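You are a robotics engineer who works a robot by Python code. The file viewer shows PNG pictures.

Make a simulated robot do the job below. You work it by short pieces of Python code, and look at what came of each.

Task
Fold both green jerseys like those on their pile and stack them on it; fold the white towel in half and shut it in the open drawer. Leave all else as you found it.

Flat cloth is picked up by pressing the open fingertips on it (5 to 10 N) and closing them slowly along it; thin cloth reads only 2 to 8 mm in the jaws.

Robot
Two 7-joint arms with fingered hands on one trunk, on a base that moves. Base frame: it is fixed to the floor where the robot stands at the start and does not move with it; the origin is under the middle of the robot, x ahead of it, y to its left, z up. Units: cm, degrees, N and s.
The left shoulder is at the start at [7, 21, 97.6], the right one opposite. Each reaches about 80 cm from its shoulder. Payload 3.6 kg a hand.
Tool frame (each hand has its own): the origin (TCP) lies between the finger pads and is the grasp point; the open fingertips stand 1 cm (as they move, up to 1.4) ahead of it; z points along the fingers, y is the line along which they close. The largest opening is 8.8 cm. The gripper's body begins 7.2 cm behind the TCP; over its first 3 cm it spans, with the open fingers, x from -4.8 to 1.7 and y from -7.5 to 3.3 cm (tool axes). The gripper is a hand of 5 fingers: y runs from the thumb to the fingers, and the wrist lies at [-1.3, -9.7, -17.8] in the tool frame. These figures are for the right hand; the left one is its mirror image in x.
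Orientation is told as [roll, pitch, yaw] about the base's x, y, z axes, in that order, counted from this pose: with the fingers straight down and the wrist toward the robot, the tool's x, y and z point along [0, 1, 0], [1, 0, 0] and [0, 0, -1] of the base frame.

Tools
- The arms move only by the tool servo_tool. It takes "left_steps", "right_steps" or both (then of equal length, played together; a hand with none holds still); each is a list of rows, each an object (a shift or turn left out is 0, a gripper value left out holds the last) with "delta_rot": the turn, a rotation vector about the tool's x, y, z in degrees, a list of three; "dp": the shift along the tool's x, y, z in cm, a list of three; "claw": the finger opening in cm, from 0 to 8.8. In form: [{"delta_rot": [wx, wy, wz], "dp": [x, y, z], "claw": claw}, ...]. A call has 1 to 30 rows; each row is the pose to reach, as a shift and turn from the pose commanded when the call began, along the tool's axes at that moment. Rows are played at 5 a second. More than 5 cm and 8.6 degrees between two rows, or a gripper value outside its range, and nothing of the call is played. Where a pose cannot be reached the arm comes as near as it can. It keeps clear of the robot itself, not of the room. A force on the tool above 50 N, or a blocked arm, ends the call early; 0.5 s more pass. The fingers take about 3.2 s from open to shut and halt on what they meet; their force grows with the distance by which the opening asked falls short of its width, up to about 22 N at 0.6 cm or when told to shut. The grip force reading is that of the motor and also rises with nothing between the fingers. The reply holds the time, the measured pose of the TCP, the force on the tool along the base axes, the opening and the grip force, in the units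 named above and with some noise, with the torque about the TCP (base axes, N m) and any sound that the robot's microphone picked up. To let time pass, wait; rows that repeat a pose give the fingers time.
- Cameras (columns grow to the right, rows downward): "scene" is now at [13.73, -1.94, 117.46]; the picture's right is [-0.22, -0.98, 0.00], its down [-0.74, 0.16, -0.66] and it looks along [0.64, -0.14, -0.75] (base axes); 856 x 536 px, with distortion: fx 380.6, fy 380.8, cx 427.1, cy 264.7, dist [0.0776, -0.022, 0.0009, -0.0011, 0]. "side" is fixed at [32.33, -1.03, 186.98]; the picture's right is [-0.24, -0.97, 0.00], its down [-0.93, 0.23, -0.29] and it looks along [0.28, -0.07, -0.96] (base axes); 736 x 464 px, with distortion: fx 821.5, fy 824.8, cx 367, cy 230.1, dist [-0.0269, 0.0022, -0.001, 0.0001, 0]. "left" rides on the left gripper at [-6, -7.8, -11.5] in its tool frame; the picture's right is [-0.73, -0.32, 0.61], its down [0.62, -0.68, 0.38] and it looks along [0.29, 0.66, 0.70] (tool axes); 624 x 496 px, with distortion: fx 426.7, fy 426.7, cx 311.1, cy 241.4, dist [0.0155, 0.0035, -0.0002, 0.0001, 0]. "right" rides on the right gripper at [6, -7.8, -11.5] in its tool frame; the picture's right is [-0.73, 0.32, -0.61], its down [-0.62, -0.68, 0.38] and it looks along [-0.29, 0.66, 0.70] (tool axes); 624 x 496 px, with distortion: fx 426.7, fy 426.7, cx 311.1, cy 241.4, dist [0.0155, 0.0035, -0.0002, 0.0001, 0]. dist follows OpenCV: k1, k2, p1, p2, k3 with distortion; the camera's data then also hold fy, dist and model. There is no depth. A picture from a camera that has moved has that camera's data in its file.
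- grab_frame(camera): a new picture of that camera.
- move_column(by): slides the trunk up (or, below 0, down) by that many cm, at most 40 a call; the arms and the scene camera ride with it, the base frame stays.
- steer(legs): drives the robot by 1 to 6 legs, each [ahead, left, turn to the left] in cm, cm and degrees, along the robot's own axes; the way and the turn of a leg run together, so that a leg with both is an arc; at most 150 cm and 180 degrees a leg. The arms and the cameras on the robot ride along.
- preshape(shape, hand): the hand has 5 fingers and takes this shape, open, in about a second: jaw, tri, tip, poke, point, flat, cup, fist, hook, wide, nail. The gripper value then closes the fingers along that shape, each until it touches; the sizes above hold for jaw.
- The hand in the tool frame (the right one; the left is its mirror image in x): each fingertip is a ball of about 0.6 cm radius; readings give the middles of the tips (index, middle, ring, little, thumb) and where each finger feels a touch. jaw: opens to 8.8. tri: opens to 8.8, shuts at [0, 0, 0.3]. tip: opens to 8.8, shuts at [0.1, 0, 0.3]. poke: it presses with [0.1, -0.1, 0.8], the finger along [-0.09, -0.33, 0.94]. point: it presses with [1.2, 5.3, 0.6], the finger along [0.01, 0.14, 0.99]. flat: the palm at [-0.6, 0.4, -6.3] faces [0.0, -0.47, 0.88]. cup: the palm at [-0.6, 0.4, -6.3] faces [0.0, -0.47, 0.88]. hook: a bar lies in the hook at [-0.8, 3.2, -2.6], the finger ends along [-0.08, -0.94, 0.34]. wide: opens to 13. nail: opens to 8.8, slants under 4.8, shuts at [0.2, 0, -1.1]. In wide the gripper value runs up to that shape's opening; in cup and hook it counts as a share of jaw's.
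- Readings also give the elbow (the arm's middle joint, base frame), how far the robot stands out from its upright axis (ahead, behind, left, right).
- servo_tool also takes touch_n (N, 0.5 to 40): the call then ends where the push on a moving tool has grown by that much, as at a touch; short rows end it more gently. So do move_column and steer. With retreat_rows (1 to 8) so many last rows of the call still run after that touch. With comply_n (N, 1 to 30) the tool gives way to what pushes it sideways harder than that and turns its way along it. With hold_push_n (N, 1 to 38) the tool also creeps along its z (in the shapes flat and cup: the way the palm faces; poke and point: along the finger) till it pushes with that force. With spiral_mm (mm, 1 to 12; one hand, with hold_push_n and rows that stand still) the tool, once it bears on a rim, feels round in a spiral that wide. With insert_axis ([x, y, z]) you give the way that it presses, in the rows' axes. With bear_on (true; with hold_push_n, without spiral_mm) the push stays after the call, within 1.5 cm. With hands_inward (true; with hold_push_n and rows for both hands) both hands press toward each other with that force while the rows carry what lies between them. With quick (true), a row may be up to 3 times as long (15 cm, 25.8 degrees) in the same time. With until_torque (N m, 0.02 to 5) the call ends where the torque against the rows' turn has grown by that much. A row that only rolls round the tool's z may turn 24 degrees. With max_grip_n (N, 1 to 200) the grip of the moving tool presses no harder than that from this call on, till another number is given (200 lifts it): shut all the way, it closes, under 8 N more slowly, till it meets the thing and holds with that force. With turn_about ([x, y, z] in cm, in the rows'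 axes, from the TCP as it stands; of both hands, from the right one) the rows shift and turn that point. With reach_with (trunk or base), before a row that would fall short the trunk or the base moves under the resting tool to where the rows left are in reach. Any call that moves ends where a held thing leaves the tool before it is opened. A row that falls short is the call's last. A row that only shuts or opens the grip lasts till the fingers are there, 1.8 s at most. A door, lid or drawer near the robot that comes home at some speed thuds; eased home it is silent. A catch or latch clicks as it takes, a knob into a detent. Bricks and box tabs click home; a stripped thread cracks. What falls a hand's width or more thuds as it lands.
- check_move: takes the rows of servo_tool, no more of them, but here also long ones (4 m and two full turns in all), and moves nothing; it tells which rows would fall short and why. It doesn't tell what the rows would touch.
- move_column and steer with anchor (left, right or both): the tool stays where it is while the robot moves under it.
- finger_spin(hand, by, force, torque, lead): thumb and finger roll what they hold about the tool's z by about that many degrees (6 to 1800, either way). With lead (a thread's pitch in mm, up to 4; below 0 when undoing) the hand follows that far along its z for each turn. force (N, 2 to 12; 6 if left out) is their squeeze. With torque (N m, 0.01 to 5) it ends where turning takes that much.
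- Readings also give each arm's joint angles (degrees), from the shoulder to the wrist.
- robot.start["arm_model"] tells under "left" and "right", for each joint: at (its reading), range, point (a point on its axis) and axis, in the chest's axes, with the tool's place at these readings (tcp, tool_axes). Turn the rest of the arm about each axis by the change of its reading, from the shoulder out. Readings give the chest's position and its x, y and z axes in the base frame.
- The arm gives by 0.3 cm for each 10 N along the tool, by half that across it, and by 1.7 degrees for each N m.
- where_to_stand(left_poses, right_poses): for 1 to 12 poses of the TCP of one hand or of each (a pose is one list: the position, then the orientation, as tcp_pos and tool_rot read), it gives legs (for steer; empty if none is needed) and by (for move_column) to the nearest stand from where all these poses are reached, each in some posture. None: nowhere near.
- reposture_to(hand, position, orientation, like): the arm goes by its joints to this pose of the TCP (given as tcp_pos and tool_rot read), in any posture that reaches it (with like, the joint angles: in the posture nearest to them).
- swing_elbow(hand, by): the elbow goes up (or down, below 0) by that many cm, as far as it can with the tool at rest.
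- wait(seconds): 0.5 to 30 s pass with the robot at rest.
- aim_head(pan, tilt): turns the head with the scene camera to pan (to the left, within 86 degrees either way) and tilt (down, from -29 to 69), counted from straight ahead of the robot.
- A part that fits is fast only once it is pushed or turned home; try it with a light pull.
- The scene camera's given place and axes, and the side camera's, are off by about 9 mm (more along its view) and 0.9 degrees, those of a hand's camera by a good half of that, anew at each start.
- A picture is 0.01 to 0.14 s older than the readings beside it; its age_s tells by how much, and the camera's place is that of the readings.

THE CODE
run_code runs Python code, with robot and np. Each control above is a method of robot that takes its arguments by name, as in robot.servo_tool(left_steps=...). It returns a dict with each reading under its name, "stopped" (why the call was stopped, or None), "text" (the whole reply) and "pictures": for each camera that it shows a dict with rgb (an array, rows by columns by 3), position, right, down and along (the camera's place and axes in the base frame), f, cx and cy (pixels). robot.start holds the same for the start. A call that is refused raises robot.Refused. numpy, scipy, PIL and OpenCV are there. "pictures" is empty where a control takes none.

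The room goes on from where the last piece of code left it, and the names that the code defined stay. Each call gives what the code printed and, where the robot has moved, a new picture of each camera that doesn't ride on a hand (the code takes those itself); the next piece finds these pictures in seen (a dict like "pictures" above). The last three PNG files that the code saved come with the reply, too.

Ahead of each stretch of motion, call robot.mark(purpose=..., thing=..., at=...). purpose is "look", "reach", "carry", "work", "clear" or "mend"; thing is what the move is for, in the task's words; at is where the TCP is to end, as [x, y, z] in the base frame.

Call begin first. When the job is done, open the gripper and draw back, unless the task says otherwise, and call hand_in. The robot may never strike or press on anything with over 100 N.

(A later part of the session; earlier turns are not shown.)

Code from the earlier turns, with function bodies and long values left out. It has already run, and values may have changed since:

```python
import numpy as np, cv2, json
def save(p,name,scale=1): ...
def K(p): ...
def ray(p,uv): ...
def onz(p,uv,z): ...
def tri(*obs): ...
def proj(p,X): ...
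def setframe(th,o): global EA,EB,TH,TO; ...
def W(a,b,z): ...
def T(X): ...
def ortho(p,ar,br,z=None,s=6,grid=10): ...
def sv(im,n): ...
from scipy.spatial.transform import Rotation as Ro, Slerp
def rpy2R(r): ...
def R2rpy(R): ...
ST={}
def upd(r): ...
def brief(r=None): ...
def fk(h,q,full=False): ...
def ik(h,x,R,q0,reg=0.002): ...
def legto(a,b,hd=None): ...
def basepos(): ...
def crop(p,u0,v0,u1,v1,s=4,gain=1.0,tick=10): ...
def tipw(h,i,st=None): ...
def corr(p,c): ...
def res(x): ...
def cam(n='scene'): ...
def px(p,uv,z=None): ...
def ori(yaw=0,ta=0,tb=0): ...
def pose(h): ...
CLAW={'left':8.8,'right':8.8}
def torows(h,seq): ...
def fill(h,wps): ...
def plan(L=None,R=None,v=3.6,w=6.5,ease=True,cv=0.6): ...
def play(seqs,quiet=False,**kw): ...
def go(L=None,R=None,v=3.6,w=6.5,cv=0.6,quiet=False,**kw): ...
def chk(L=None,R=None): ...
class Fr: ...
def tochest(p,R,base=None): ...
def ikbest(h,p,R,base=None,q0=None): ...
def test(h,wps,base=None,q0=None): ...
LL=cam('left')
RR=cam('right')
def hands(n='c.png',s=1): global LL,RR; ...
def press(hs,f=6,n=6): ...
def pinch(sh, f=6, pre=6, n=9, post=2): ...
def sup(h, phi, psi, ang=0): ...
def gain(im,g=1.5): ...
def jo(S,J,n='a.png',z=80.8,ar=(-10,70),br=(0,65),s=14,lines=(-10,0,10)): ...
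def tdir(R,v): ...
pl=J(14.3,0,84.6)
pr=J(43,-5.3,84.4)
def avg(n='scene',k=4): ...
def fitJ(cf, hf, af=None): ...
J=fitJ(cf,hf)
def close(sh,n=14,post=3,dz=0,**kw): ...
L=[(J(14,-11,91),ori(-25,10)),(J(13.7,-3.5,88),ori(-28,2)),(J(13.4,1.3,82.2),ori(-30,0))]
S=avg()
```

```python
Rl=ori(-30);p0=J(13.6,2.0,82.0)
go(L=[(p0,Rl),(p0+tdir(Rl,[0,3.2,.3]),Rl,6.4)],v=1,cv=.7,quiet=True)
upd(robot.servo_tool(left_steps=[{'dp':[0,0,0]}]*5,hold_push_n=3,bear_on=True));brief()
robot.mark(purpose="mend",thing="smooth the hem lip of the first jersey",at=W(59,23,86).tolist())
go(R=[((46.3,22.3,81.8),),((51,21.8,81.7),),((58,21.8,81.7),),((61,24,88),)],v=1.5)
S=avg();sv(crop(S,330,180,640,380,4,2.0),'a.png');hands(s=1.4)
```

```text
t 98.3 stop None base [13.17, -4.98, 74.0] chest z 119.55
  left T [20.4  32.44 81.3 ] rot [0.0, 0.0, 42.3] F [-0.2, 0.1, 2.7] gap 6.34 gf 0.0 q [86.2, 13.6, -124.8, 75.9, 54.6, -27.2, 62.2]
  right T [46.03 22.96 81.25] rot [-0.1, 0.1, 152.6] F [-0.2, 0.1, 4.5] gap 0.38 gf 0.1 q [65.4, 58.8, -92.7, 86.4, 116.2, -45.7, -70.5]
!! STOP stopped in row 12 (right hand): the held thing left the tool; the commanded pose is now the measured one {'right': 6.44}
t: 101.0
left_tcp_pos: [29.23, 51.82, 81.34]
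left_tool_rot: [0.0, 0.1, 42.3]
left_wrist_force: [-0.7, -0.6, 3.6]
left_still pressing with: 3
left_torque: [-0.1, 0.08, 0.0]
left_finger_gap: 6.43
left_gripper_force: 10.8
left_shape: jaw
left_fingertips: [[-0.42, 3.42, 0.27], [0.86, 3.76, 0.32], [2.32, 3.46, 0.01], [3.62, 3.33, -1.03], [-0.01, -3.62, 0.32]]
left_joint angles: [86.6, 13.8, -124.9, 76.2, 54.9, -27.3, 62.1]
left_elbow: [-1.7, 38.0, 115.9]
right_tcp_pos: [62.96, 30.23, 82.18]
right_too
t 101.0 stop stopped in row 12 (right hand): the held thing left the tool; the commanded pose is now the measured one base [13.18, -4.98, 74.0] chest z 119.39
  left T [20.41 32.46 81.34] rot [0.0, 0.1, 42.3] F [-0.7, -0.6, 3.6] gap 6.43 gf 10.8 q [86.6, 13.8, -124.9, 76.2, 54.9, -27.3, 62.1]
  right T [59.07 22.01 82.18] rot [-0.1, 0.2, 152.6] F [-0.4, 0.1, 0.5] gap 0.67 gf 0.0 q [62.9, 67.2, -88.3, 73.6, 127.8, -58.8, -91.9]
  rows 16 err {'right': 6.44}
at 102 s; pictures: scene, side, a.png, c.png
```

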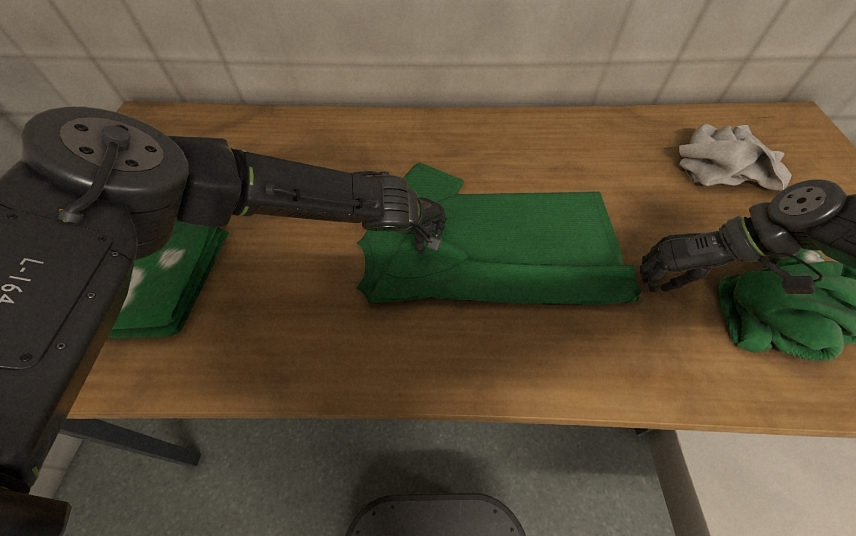

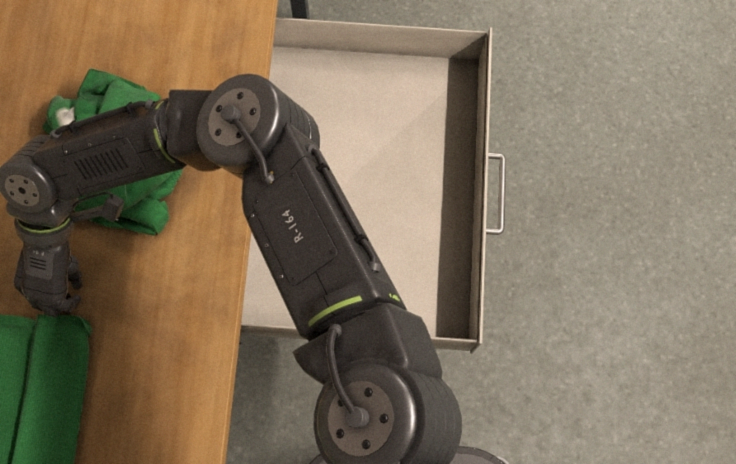

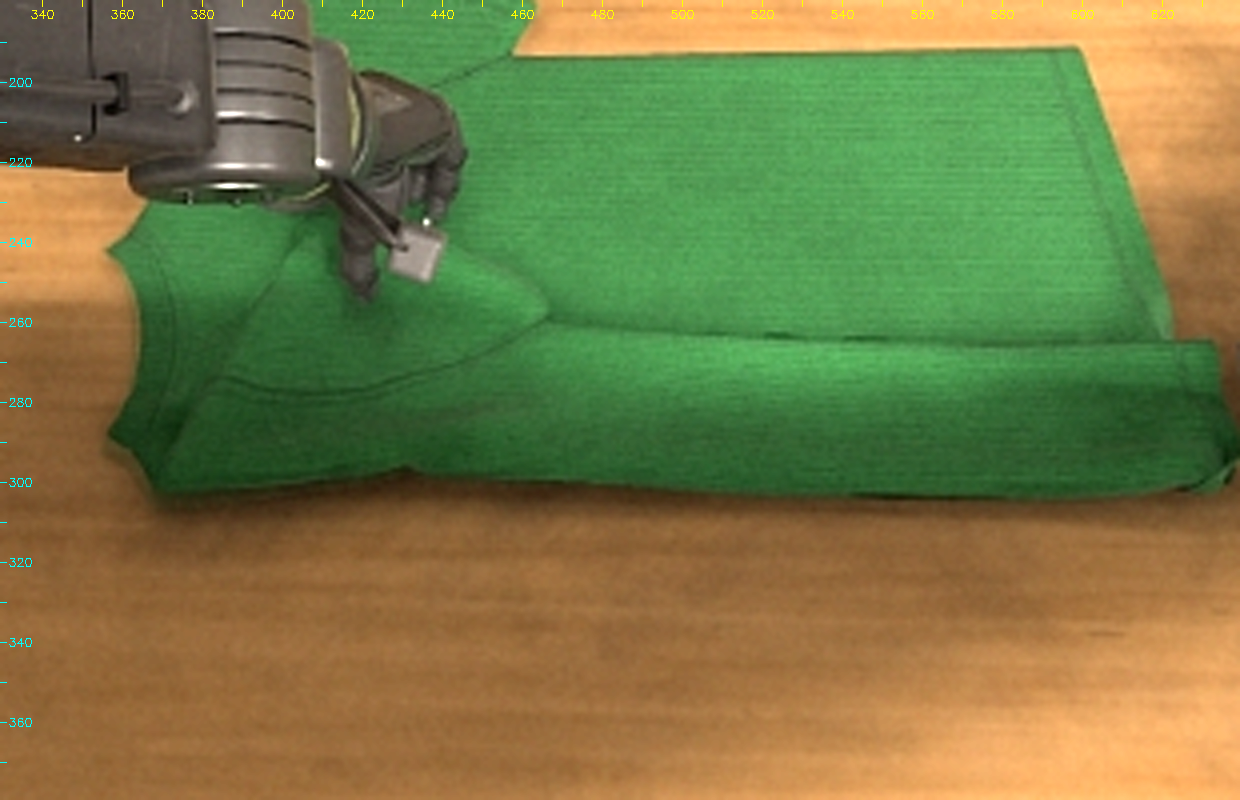

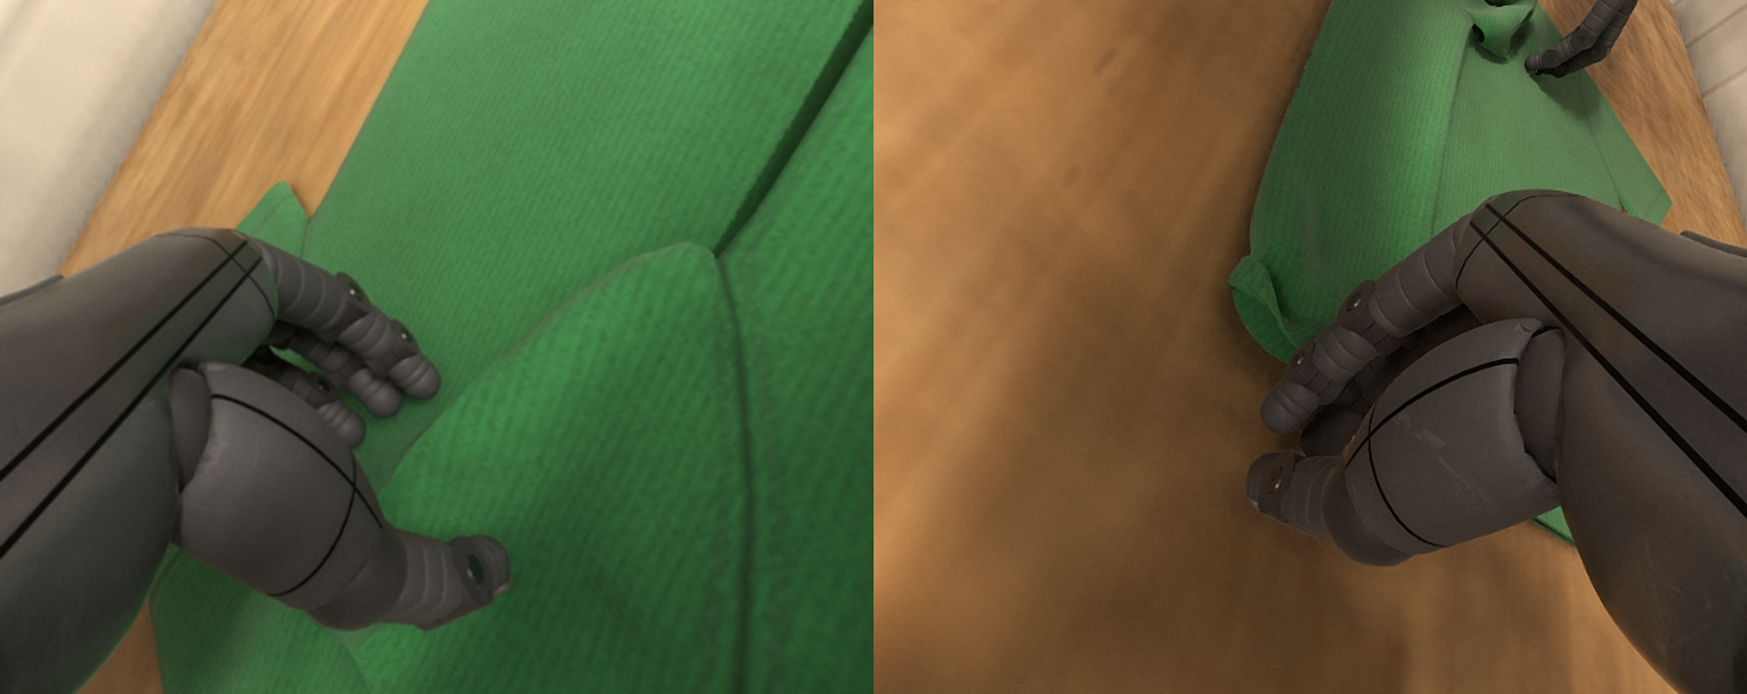

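```python
robot.mark(purpose="reach",thing="far sleeve of the first green jersey",at=W(20,50,81.2).tolist())
L=[((20.4,32.6,85),ori(-30),6.4),((19,36,95),ori(-22,5),6)];R=[((59,23,86),ori(72),1),((54,32,96),ori(25,5),6)]
go(L,R,v=3,quiet=True)
r=upd(robot.move_column(by=-6))
t0=r['t'];lg=legto(25,-19.5,72.5-8);print(lg)
r=upd(robot.steer(legs=[lg]));brief();print(basepos(),r['t']-t0)
S=avg();jo(S,J,z=80.4)
```

```text
!! STOP stopped in row 3 (left hand): the held thing left the tool; the commanded pose is now the measured one {'left': 10.28, 'right': 13.79}
t: 102.7
left_tcp_pos: [29.25, 52.01, 85.38]
left_tool_rot: [0.3, -0.2, 42.8]
left_wrist_force: [-0.1, -0.4, -0.5]
left_torque: [0.05, -0.04, 0.01]
left_finger_gap: 6.29
left_gripper_force: 0.0
left_shape: jaw
left_fingertips: [[-0.48, 3.67, 0.3], [0.91, 3.82, 0.24], [2.26, 3.84, 0.14], [3.62, 3.64, -1.14], [-0.01, -3.81, 0.36]]
left_joint angles: [91.4, 15.9, -123.4, 81.3, 58.0, -30.7, 60.9]
left_elbow: [-2.7, 38.3, 118.6]
right_tcp_pos: [63.19, 31.48, 86.52]
right_tool_rot: [0.2, -0.3, 142.8]

[7.19, -2.41, -9.5]
t 106.1 stop None base [17.81, 0.72, 64.4] chest z 113.4
  left T [32.87 38.83 81.13] rot [0.7, -0.2, 33.2] F [-7.4, 1.0, 36.7] gap 6.34 gf 0.1 q [93.4, 15.8, -123.4, 81.6, 61.6, -31.4, 58.5]
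  right T [69.35 23.05 80.96] rot [0.0, -0.4, 133.3] F [-1.3, 0.5, 4.1] gap 1.32 gf 0.0 q [66.8, 71.0, -86.7, 79.5, 125.0, -56.3, -78.0]
(array([ 24.89, -19.71]), np.float64(-8.099999999999994)) 2.0
at 107 s; pictures: scene, side, a.png
```

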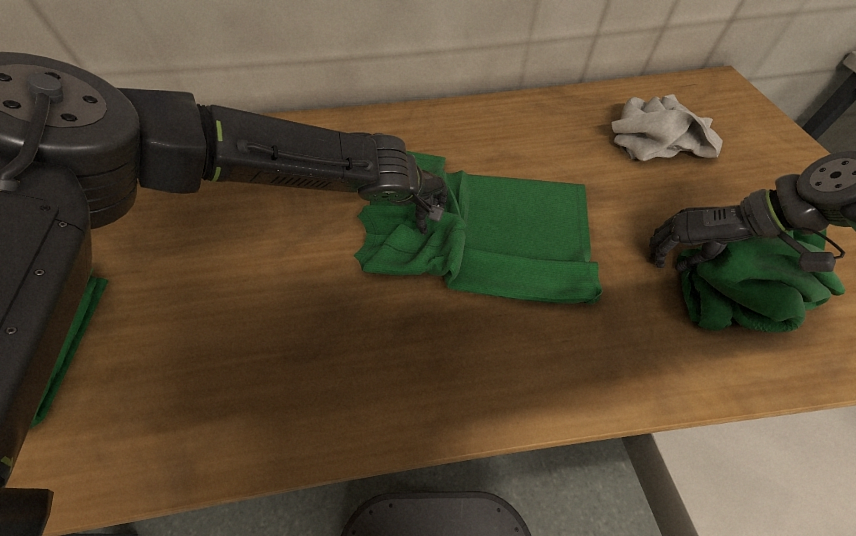

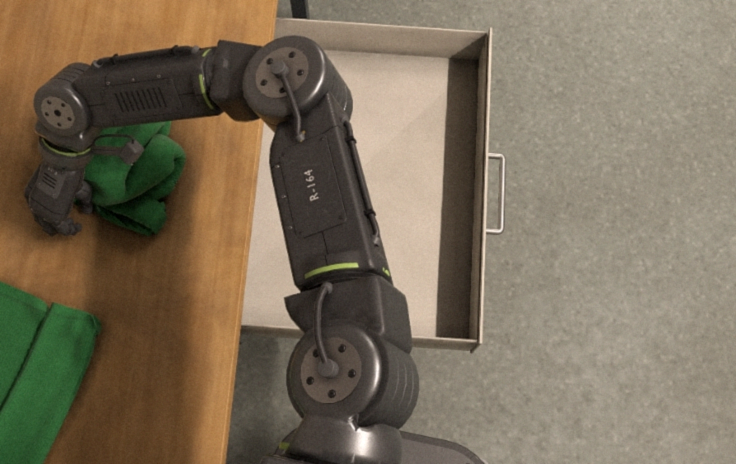

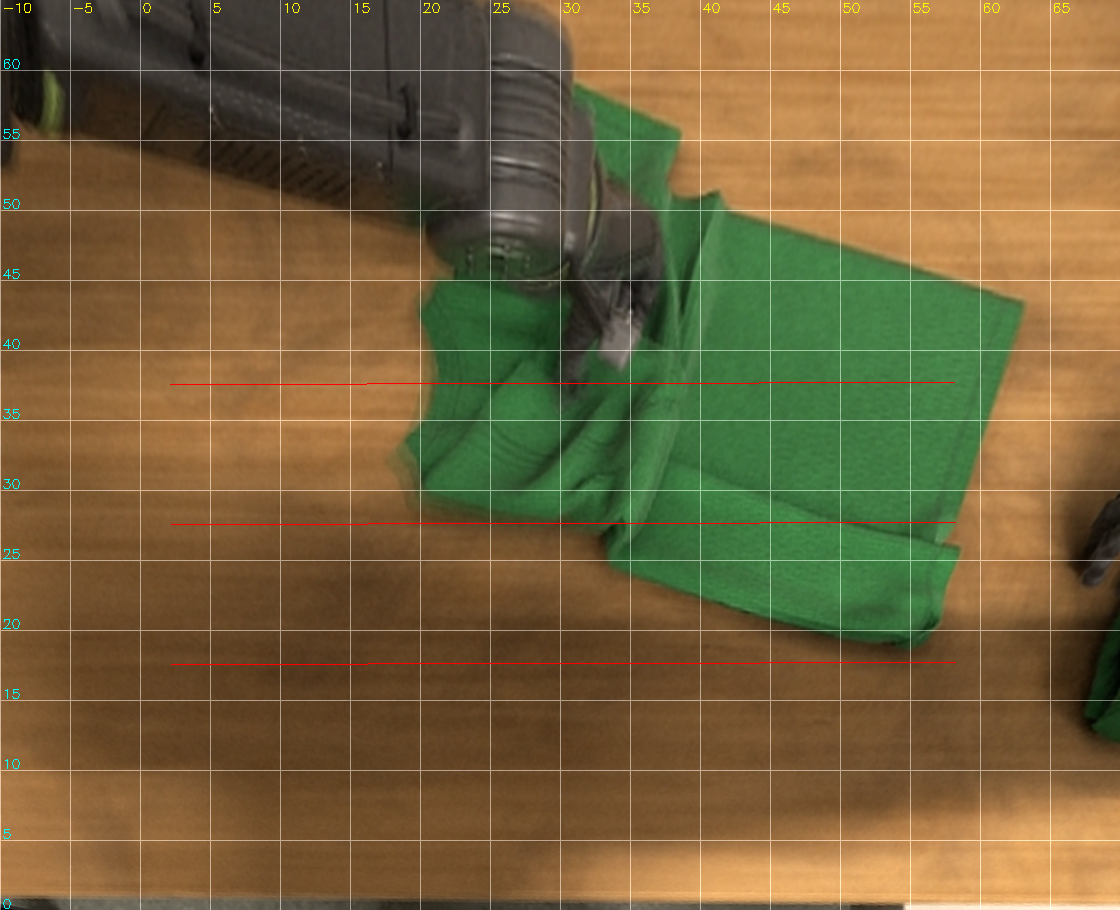

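```python
class Halt(Exception): pass
def play(seqs,quiet=False,free=(),**kw):
    # free: hands that are known to hold nothing; a 'left the tool' stop of these is only cloth sliding off, so go on
    N=len(next(iter(seqs.values())));i=0;tries=0
    while i<N:
        k=int(np.ceil((N-i)/30));m=int(np.ceil((N-i)/k))
        r=upd(robot.servo_tool(**{h+'_steps':torows(h,s[i:i+m]) for h,s in seqs.items()},**kw))
        st=r['stopped']
        if st and 'left the tool' in st and tries<4 and any((h+' hand' in st) and (h in free or ST[h+'_finger_gap']>2) for h in('left','right')):
            tries+=1;row=int(st.split('row ')[1].split()[0]);print('  (resumed after:',st[:70],')')
            d=[sum(np.linalg.norm(pose(h)[0]-s[j][0])+np.degrees(Ro.from_matrix(pose(h)[1].T@s[j][1]).magnitude())*.3 for h,s in seqs.items()) for j in range(i,min(N,i+row+1))]
            j=i+int(np.argmin(d))
            ok=lambda j:all(np.linalg.norm(pose(h)[0]-s[j][0])<4.8 and np.degrees(Ro.from_matrix(pose(h)[1].T@s[j][1]).magnitude())<8.4 for h,s in seqs.items())
            i=j+1 if j+1<N and ok(j+1) else j
            continue
        for h,s in seqs.items():
            c=s[min(i+m,N)-1][2]
            if c is not None: CLAW[h]=float(c)
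        err={h:round(float(np.linalg.norm(pose(h)[0]-s[min(i+m,N)-1][0])),2) for h,s in seqs.items()}
        if st and 'touch_n' in kw and 'touch' in st: brief();return r
        if st or (max(err.values())>2 and 'hold_push_n' not in kw):
            brief();raise Halt(str(st)+str(err))
        i+=m
    if not quiet: brief();print('  rows',N,'err',err)
    return r
robot.mark(purpose="mend",thing="ease the press and draw the first jersey straight",at=W(20,33,81.3).tolist())
upd(robot.servo_tool(left_steps=[{'dp':[0,0,-.5]},{'dp':[0,0,-.9]},{'dp':[0,0,-1.1]},{'dp':[0,0,-1.1]}],right_steps=[{'dp':[0,1,-1]},{'dp':[0,2,-4]},{'dp':[0,3,-8]},{'dp':[0,4,-11]}]));brief()
CLAW['right']=ST['right_finger_gap'];CLAW['left']=6.4
```

```text
t 108.9 stop None base [17.81, 0.72, 64.4] chest z 113.39
  left T [32.95 39.11 81.98] rot [0.7, -0.1, 33.2] F [0.1, 0.1, 0.0] gap 6.38 gf 0.1 q [94.6, 16.9, -122.5, 83.6, 61.6, -32.7, 58.5]
  right T [66.09 25.28 91.76] rot [0.2, -0.3, 133.3] F [-0.1, -0.6, -0.1] gap 1.34 gf 0.0 q [77.6, 72.5, -80.9, 89.2, 118.0, -65.9, -60.0]
at 109 s; pictures: scene, side
```

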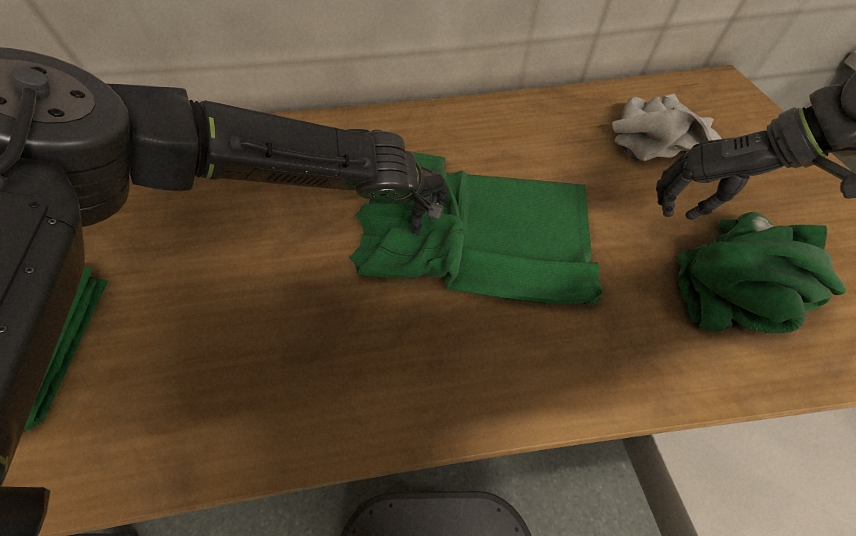

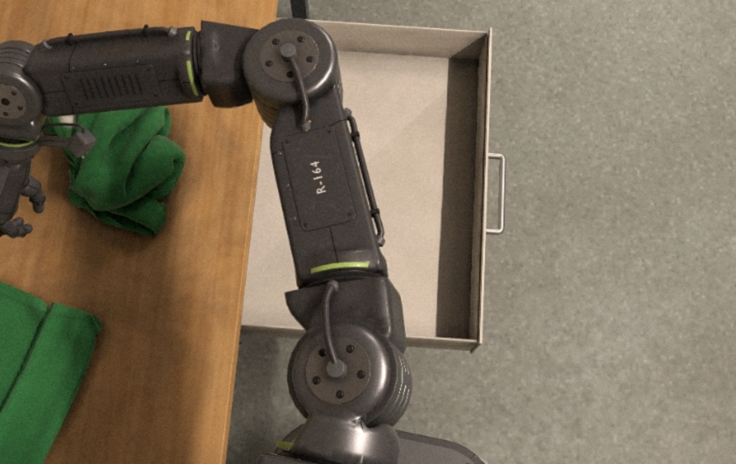

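```python
Jc=Fr((19,37.7),-10);Jh=Fr((9.85,41.0),-17.4);Jt=Fr((4,25.5),-4)
ml=Jc.inv(pose('left')[0]);mr=np.array([44,0.5]);print(ml)
L=[(Jt(ml[0]-.6,ml[1],81.3),ori(-33.3))]
R0_=[((58,29,90),ori(45),5),(Jh(*mr,86),ori(30),6.5),(Jh(*mr,82),ori(30),6.5)]
chk(L,R0_+[(Jt(*mr,81.3),ori(43.4))])
go(R=R0_,v=2.6,free=('right',),quiet=True)
press(['left','right'],4,6);brief()
zl=pose('left')[0][2];zr=pose('right')[0][2]
pl=pose('left')[0];pr=pose('right')[0];el=Jt(ml[0]-.8,ml[1],zl);er=Jt(*mr,zr)
go(L=[(pl+(el-pl)*[.6,.4,0],ori(-36)),(el,ori(-33.3))],R=[(pr+(er-pr)*[.2,.4,0],ori(37)),(er,ori(43.4))],v=1.4,hold_push_n=4,free=('left','right'))
S=avg();J=Jt;jo(S,J,z=80.4)
```

```text
[13.5   3.81]
Traceback (most recent call last):
  File "code36", line 6, in <module>
    chk(L,R0_+[(Jt(*mr,81.3),ori(43.4))])
    ~~~^^^^^^^^^^^^^^^^^^^^^^^^^^^^^^^^^^
  File "code11", line 57, in chk
    r=robot.check_move(**{h+'_steps':torows(h,[(p,Q,None) for p,Q,c in fill(h,x)[1:]]) for h,x in(('left',L),('right',R)) if x})
Refused: give rows for one hand, or as many for the one as for the other
at 109 s; pictures: none, as the robot has not moved
```

```python
chk(L=L);chk(R=R0_+[(Jt(*mr,81.3),ori(43.4))])
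go(R=R0_,v=2.6,free=('right',),quiet=True)
press(['left','right'],4,6);brief()
zl=pose('left')[0][2];zr=pose('right')[0][2]
pl=pose('left')[0];pr=pose('right')[0];el=Jt(ml[0]-.8,ml[1],zl);er=Jt(*mr,zr)
go(L=[(pl+(el-pl)*[.6,.4,0],ori(-36)),(el,ori(-33.3))],R=[(pr+(er-pr)*[.2,.4,0],ori(37)),(er,ori(43.4))],v=1.4,hold_push_n=4,free=('left','right'))
S=avg();J=Jt;jo(S,J,z=80.4)
```

```text
every row is in reach
left fingertips at the last pose, as now bent (base frame): [[28.1, 50.8, 81.0], [27.2, 52.1, 80.9], [26.4, 53.1, 81.2], [25.7, 54.1, 82.5], [21.9, 46.4, 81.2]]
every row is in reach
right fingertips at the last pose, as now bent (base frame): [[51.6, 35.4, 80.9], [52.8, 36.0, 81.0], [54.1, 36.6, 81.3], [55.2, 37.4, 82.3], [53.2, 33.2, 81.0]]
t 113.7 stop None base [17.81, 0.72, 64.4] chest z 113.44
  left T [32.93 39.05 81.28] rot [0.8, 0.0, 33.2] F [0.2, 0.0, 3.3] gap 6.29 gf 0.1 q [93.5, 16.5, -122.5, 82.7, 60.8, -32.4, 58.7]
  right T [51.96 28.27 81.35] rot [0.1, 0.2, 102.7] F [0.5, -0.7, 3.1] gap 5.3 gf 4.9 q [73.9, 60.2, -96.0, 107.2, 64.9, -37.7, 17.9]
t 117.7 stop None base [17.81, 0.72, 64.4] chest z 113.44
  left T [16.98 28.45 81.26] rot [-0.1, 0.1, 38.9] F [1.4, 0.8, 3.3] gap 6.41 gf 0.0 q [92.3, 52.1, -122.1, 121.7, 34.7, -43.9, 71.6]
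  right T [47.88 23.   81.22] rot [-0.2, 0.1, 115.6] F [0.9, 0.5, 4.5] gap 4.03 gf 0.8 q [72.5, 62.6, -97.1, 117.1, 65.2, -37.3, 10.4]
  rows 16 err {'left': 0.06, 'right': 0.16}
at 118 s; pictures: scene, side, a.png
```

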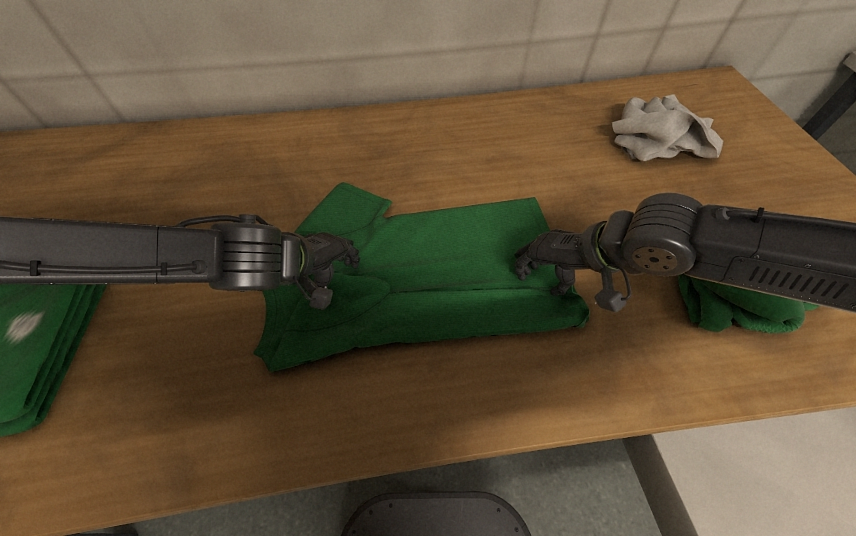

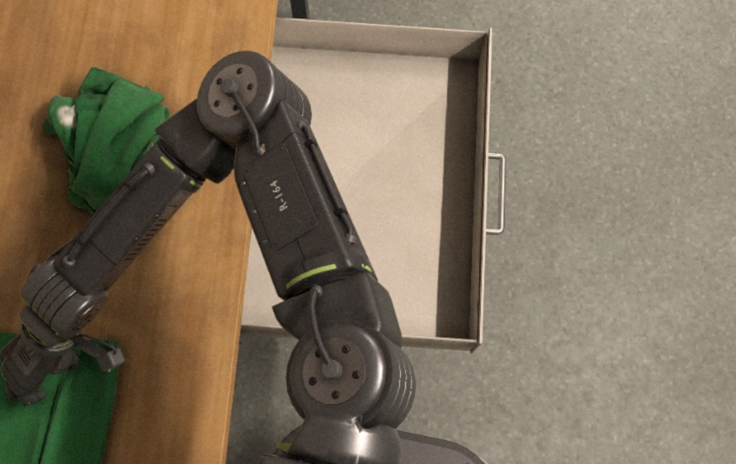

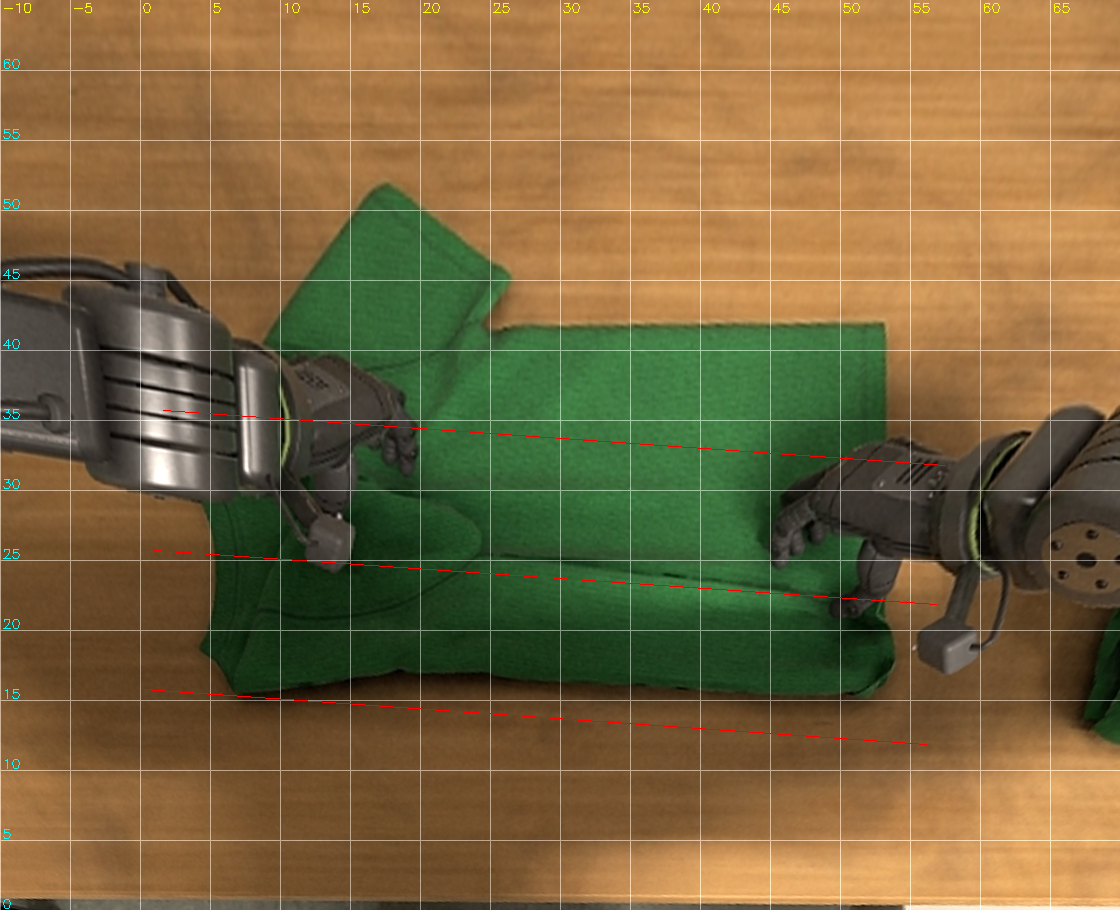

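```python
J=Fr((3.6,24.2),-0.7)
robot.mark(purpose="reach",thing="far sleeve of the first green jersey",at=W(18.8,43.5,81.1).tolist())
L=[((17,29.5,86),ori(-30),6.4),((18.4,42,87),ori(-8),6),((18.8,46.5,82),ori(-4),6)]
R=[((48,24,86),ori(40),6.5),((47,35,90),ori(20),5.5),((46,41,90),ori(8),5)]
chk(L,R)
go(L,R,v=2.8,free=('left','right'),quiet=True)
hands('a.png')
r=pinch({'left':-1},f=7,pre=6,n=18,post=3)
print(ST['left_fingertips']);hands(s=1.4)
```

```text
every row is in reach
left fingertips at the last pose, as now bent (base frame): [[33.6, 69.0, 81.6], [32.3, 69.5, 81.6], [31.1, 70.1, 81.7], [29.9, 70.7, 83.0], [30.4, 62.1, 81.5]]
right fingertips at the last pose, as now bent (base frame): [[56.2, 54.8, 89.6], [57.5, 54.5, 89.6], [58.8, 53.8, 89.9], [60.2, 53.8, 90.9], [55.9, 49.6, 89.7]]
t 126.8 stop None base [17.81, 0.72, 64.4] chest z 113.42
  left T [18.49 43.6  81.13] rot [-0.4, -0.3, 69.0] F [-0.8, 2.6, 7.4] gap 0.6 gf 22.3 q [88.9, 33.1, -115.1, 87.9, 47.9, -51.1, 83.0]
  right T [46.04 40.94 89.94] rot [0.2, -0.3, 80.7] F [-0.5, -0.3, 0.2] gap 4.99 gf 0.1 q [82.3, 37.1, -88.8, 87.8, 59.7, -56.6, 42.9]
[[-1.03, 0.88, 0.32], [0.85, 0.75, 0.17], [2.33, 0.43, -0.02], [3.6, 0.7, -1.03], [-0.11, -0.15, -0.06]]
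at 127 s; pictures: scene, side, a.png, c.png
```

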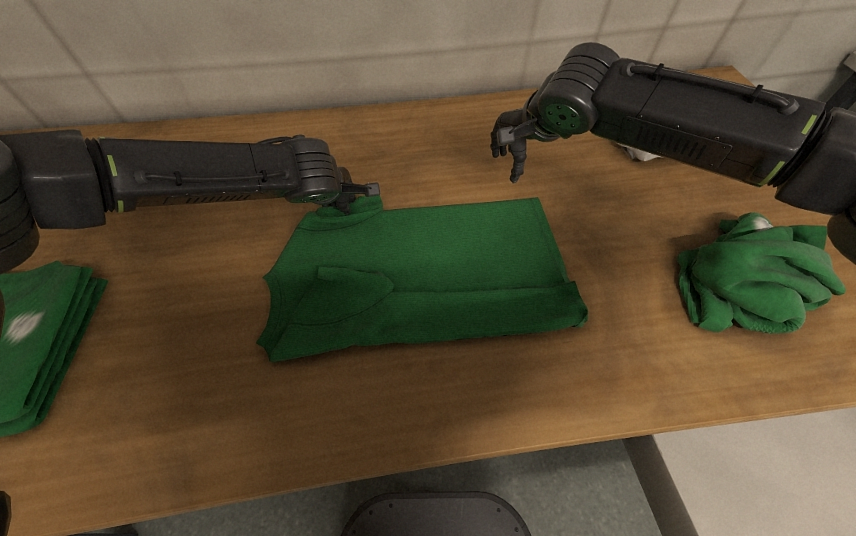

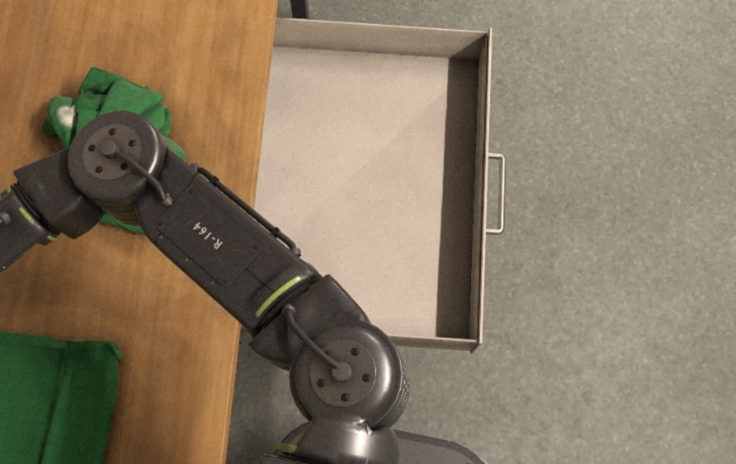

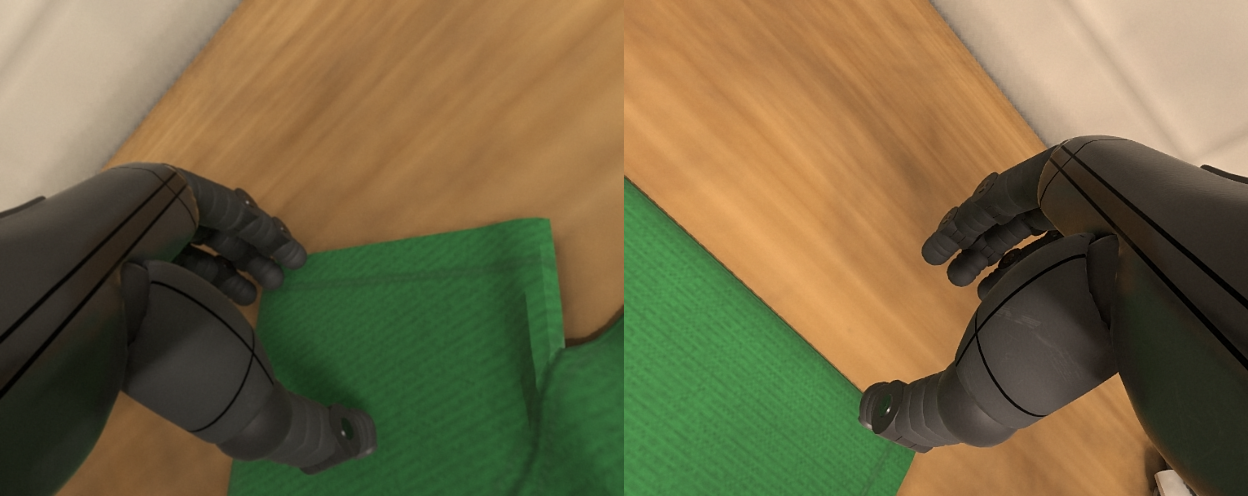

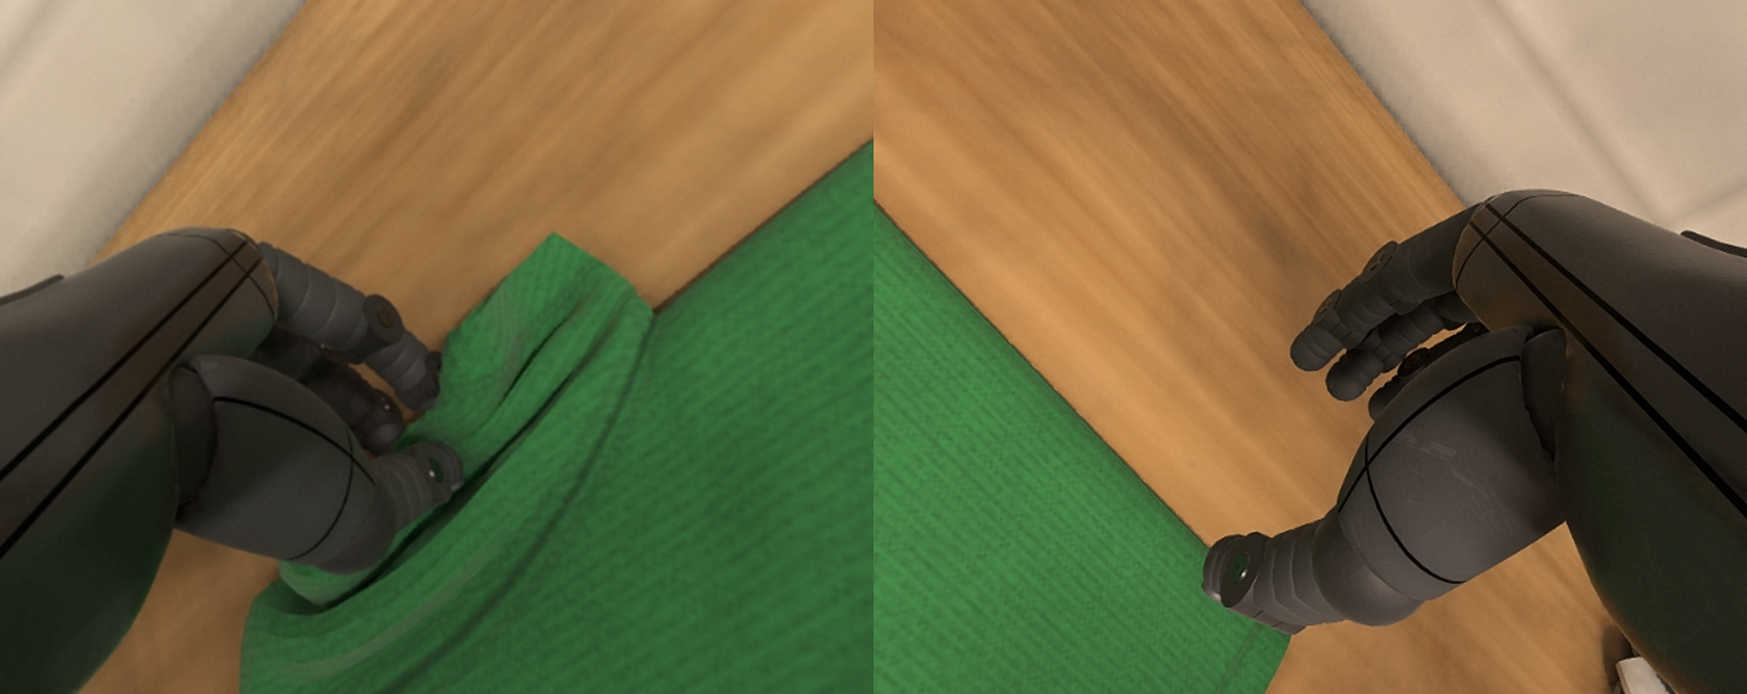

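```python
robot.mark(purpose="work",thing="fold the far side of the first green jersey",at=W(*J(14.8,12,91)).tolist())
go(L=[(J(14.7,18,86),ori(-4,6)),(J(14.7,12.5,91.5),ori(-2,18))],v=1.8)
S=avg();sv(crop(S,240,130,640,380,3,1.8),'a.png');hands(s=1.4)
```

```text
t 129.3 stop None base [17.81, 0.72, 64.4] chest z 113.6
  left T [18.49 36.51 91.19] rot [1.1, -17.8, 70.1] F [0.5, 0.0, -0.5] gap 0.12 gf 21.9 q [96.4, 42.8, -113.9, 121.2, 26.2, -75.3, 101.9]
  right T [46.05 40.97 89.91] rot [0.2, -0.2, 80.7] F [-0.2, -0.4, -0.1] gap 4.99 gf 0.0 q [82.2, 37.1, -88.9, 87.8, 59.5, -56.4, 43.0]
  rows 10 err {'left': 0.31}
at 129 s; pictures: scene, side, a.png, c.png
```

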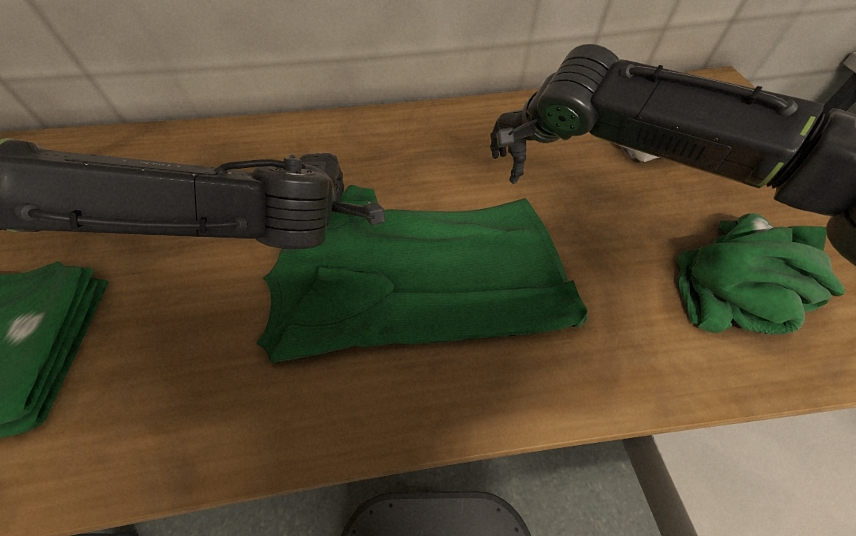

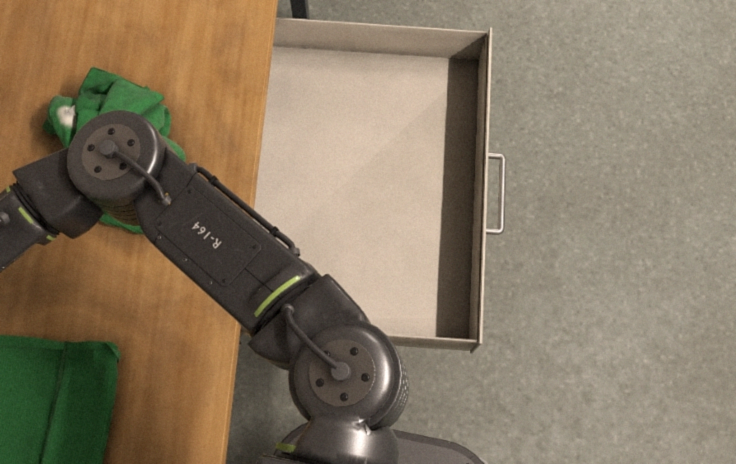

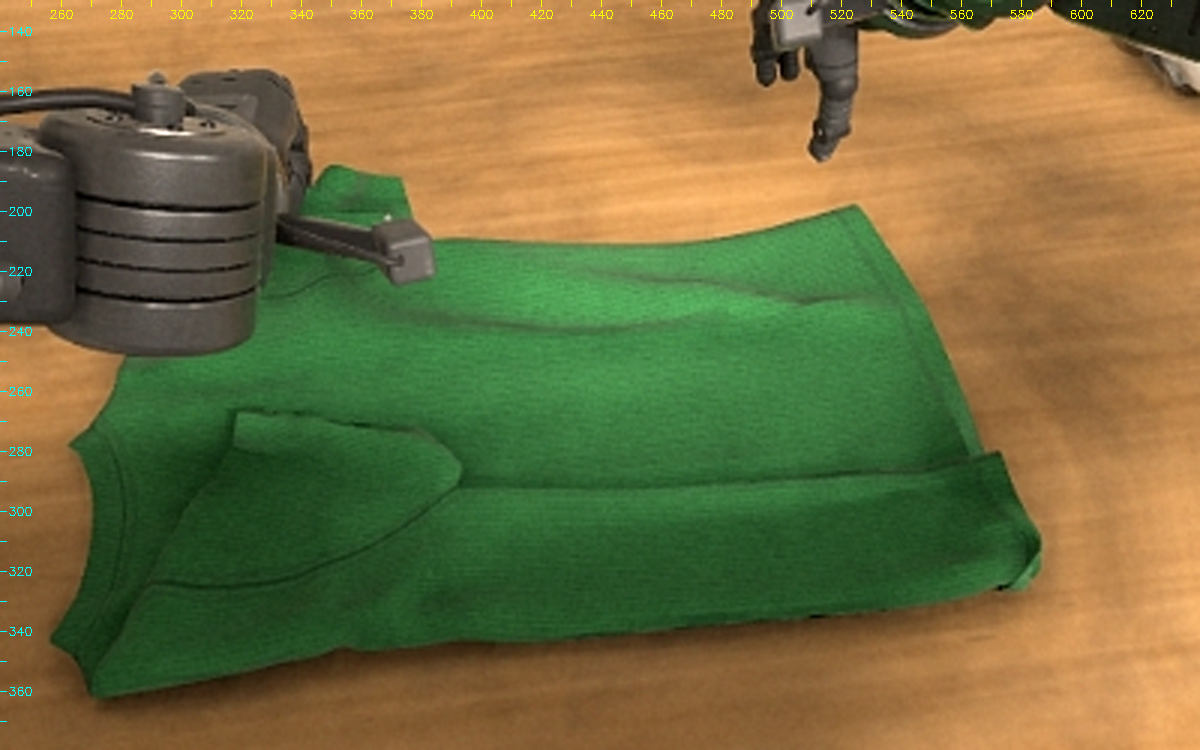

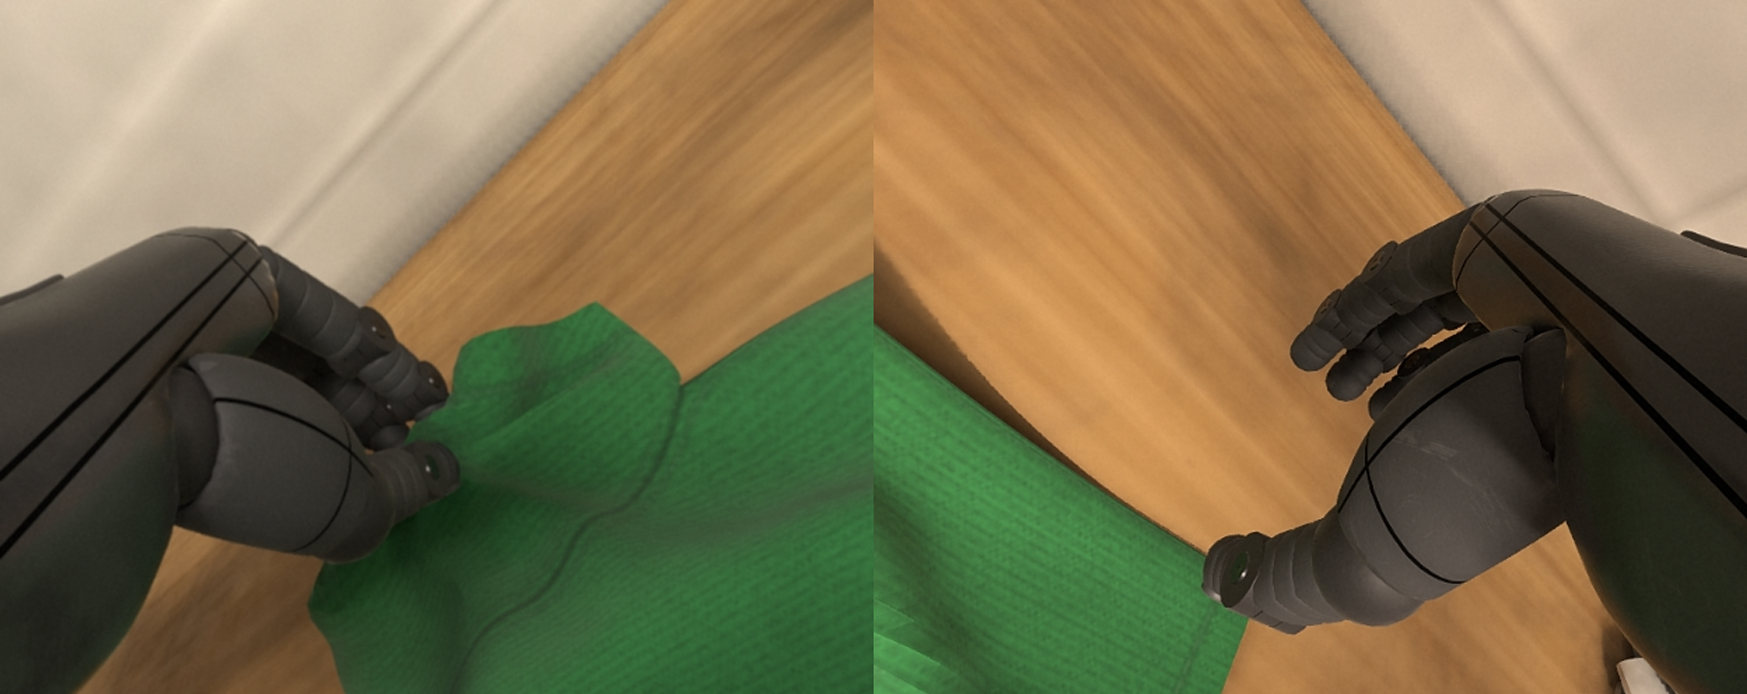

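```python
def gmask(p):
    im=cv2.GaussianBlur(p['rgb'].astype(np.float32),(0,0),.7);r,g,b=im[...,0],im[...,1],im[...,2]
    return (g-r)/(g+r+1)
def curve3d(p1,pts,p2,poly,zr=(79.5,100)):
    poly=np.array(poly,float);pp=np.vstack([np.linspace(poly[i],poly[i+1],40) for i in range(len(poly)-1)])
    out=[]
    for uv in pts:
        zs=np.arange(zr[0],zr[1],.05);X=np.array([onz(p1,uv,z) for z in zs[[0,-1]]]);X=X[0]+(X[1]-X[0])*((zs-zs[0])/(zs[-1]-zs[0]))[:,None]
        q=proj(p2,X);d=np.linalg.norm(q[:,None]-pp[None],axis=2).min(1);i=d.argmin();out.append(T(X[i]));print(uv,T(X[i]),round(d[i],1))
    return out
g=gmask(RR);poly=[(u,int(np.argmax(g[100:,u]>0.05))+100) for u in range(2,235,20)];print(poly)
g=gmask(S);pts=[(u,int(np.argmax(g[190:,u]>0.05))+189.5) for u in range(400,525,15)]
_=curve3d(S,pts,RR,poly)
g=gmask(LL);poly=[(u,int(np.argmax(g[100:,u]>0.05))+100) for u in range(490,623,12)]
_=curve3d(S,[(385,209)]+pts[:4],LL,poly)
```

```text
[(2, 232), (22, 248), (42, 263), (62, 279), (82, 293), (102, 308), (122, 322), (142, 336), (162, 350), (182, 363), (202, 376), (222, 388)]
(400, 209.5) [27.84 43.9  79.5 ] 171.1
(415, 210.5) [30.6 43.2 79.5] 111.5
(430, 211.5) [33.35 42.49 79.5 ] 57.6
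(445, 211.5) [35.7  39.97 81.8 ] 13.5
(460, 211.5) [38.41 39.75 81.55] 0.1
(475, 210.5) [41.38 40.34 80.65] 0.1
(490, 207.5) [44.29 40.7  80.55] 0.2
(505, 203.5) [47.19 41.08 80.7 ] 0.2
(520, 199.5) [50.06 41.37 80.95] 37.3
(385, 209) [25.41 30.53 94.25] 0.0
(400, 209.5) [27.52 33.05 91.1 ] 0.1
(415, 210.5) [30.29 39.55 83.45] 3.0
(430, 211.5) [33.35 42.49 79.5 ] 43.4
(445, 211.5) [36.13 42.03 79.5 ] 116.9
at 129 s; pictures: none, as the robot has not moved
```

```python
def byfinger(h,p,R,c):
    # TCP for which the middle fingertip's centre is at p
    return np.array(p,float)-tdir(R,[0.9 if h=='left' else -0.9,c/2+.6,.3])
Rr=ori(18,-12);c=7
robot.mark(purpose="reach",thing="far side edge of the first green jersey",at=W(*byfinger('right',(48,36,81.2),Rr,c)).tolist())
R=[(byfinger('right',(36,44,85),Rr,c),Rr,c),(byfinger('right',(34.5,42,81.1),Rr,c),),(byfinger('right',(35,36.8,81.0),Rr,c),),(byfinger('right',(41,36.2,81.1),Rr,c),)]
chk(R=R)
go(R=R,v=1.8,free=('right',))
S=avg();sv(crop(S,240,130,640,380,3,1.8),'a.png');hands(s=1.4)
```

```text
every row is in reach
right fingertips at the last pose, as now bent (base frame): [[48.6, 48.2, 81.3], [50.0, 48.2, 81.2], [51.4, 48.3, 81.5], [52.8, 48.7, 82.4], [49.2, 42.1, 82.7]]
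t 133.3 stop None base [17.81, 0.72, 64.4] chest z 113.3
  left T [18.5  36.5  91.19] rot [1.2, -17.8, 70.0] F [0.9, 0.4, -0.4] gap 0.12 gf 22.4 q [96.8, 42.9, -113.7, 121.3, 26.8, -75.3, 101.6]
  right T [41.43 32.12 82.29] rot [3.8, 11.4, 90.6] F [-0.4, 0.1, 0.1] gap 7.06 gf 0.0 q [76.9, 37.7, -93.3, 97.0, 64.2, -57.6, 41.2]
  rows 17 err {'right': 0.06}
at 134 s; pictures: scene, side, a.png, c.png
```

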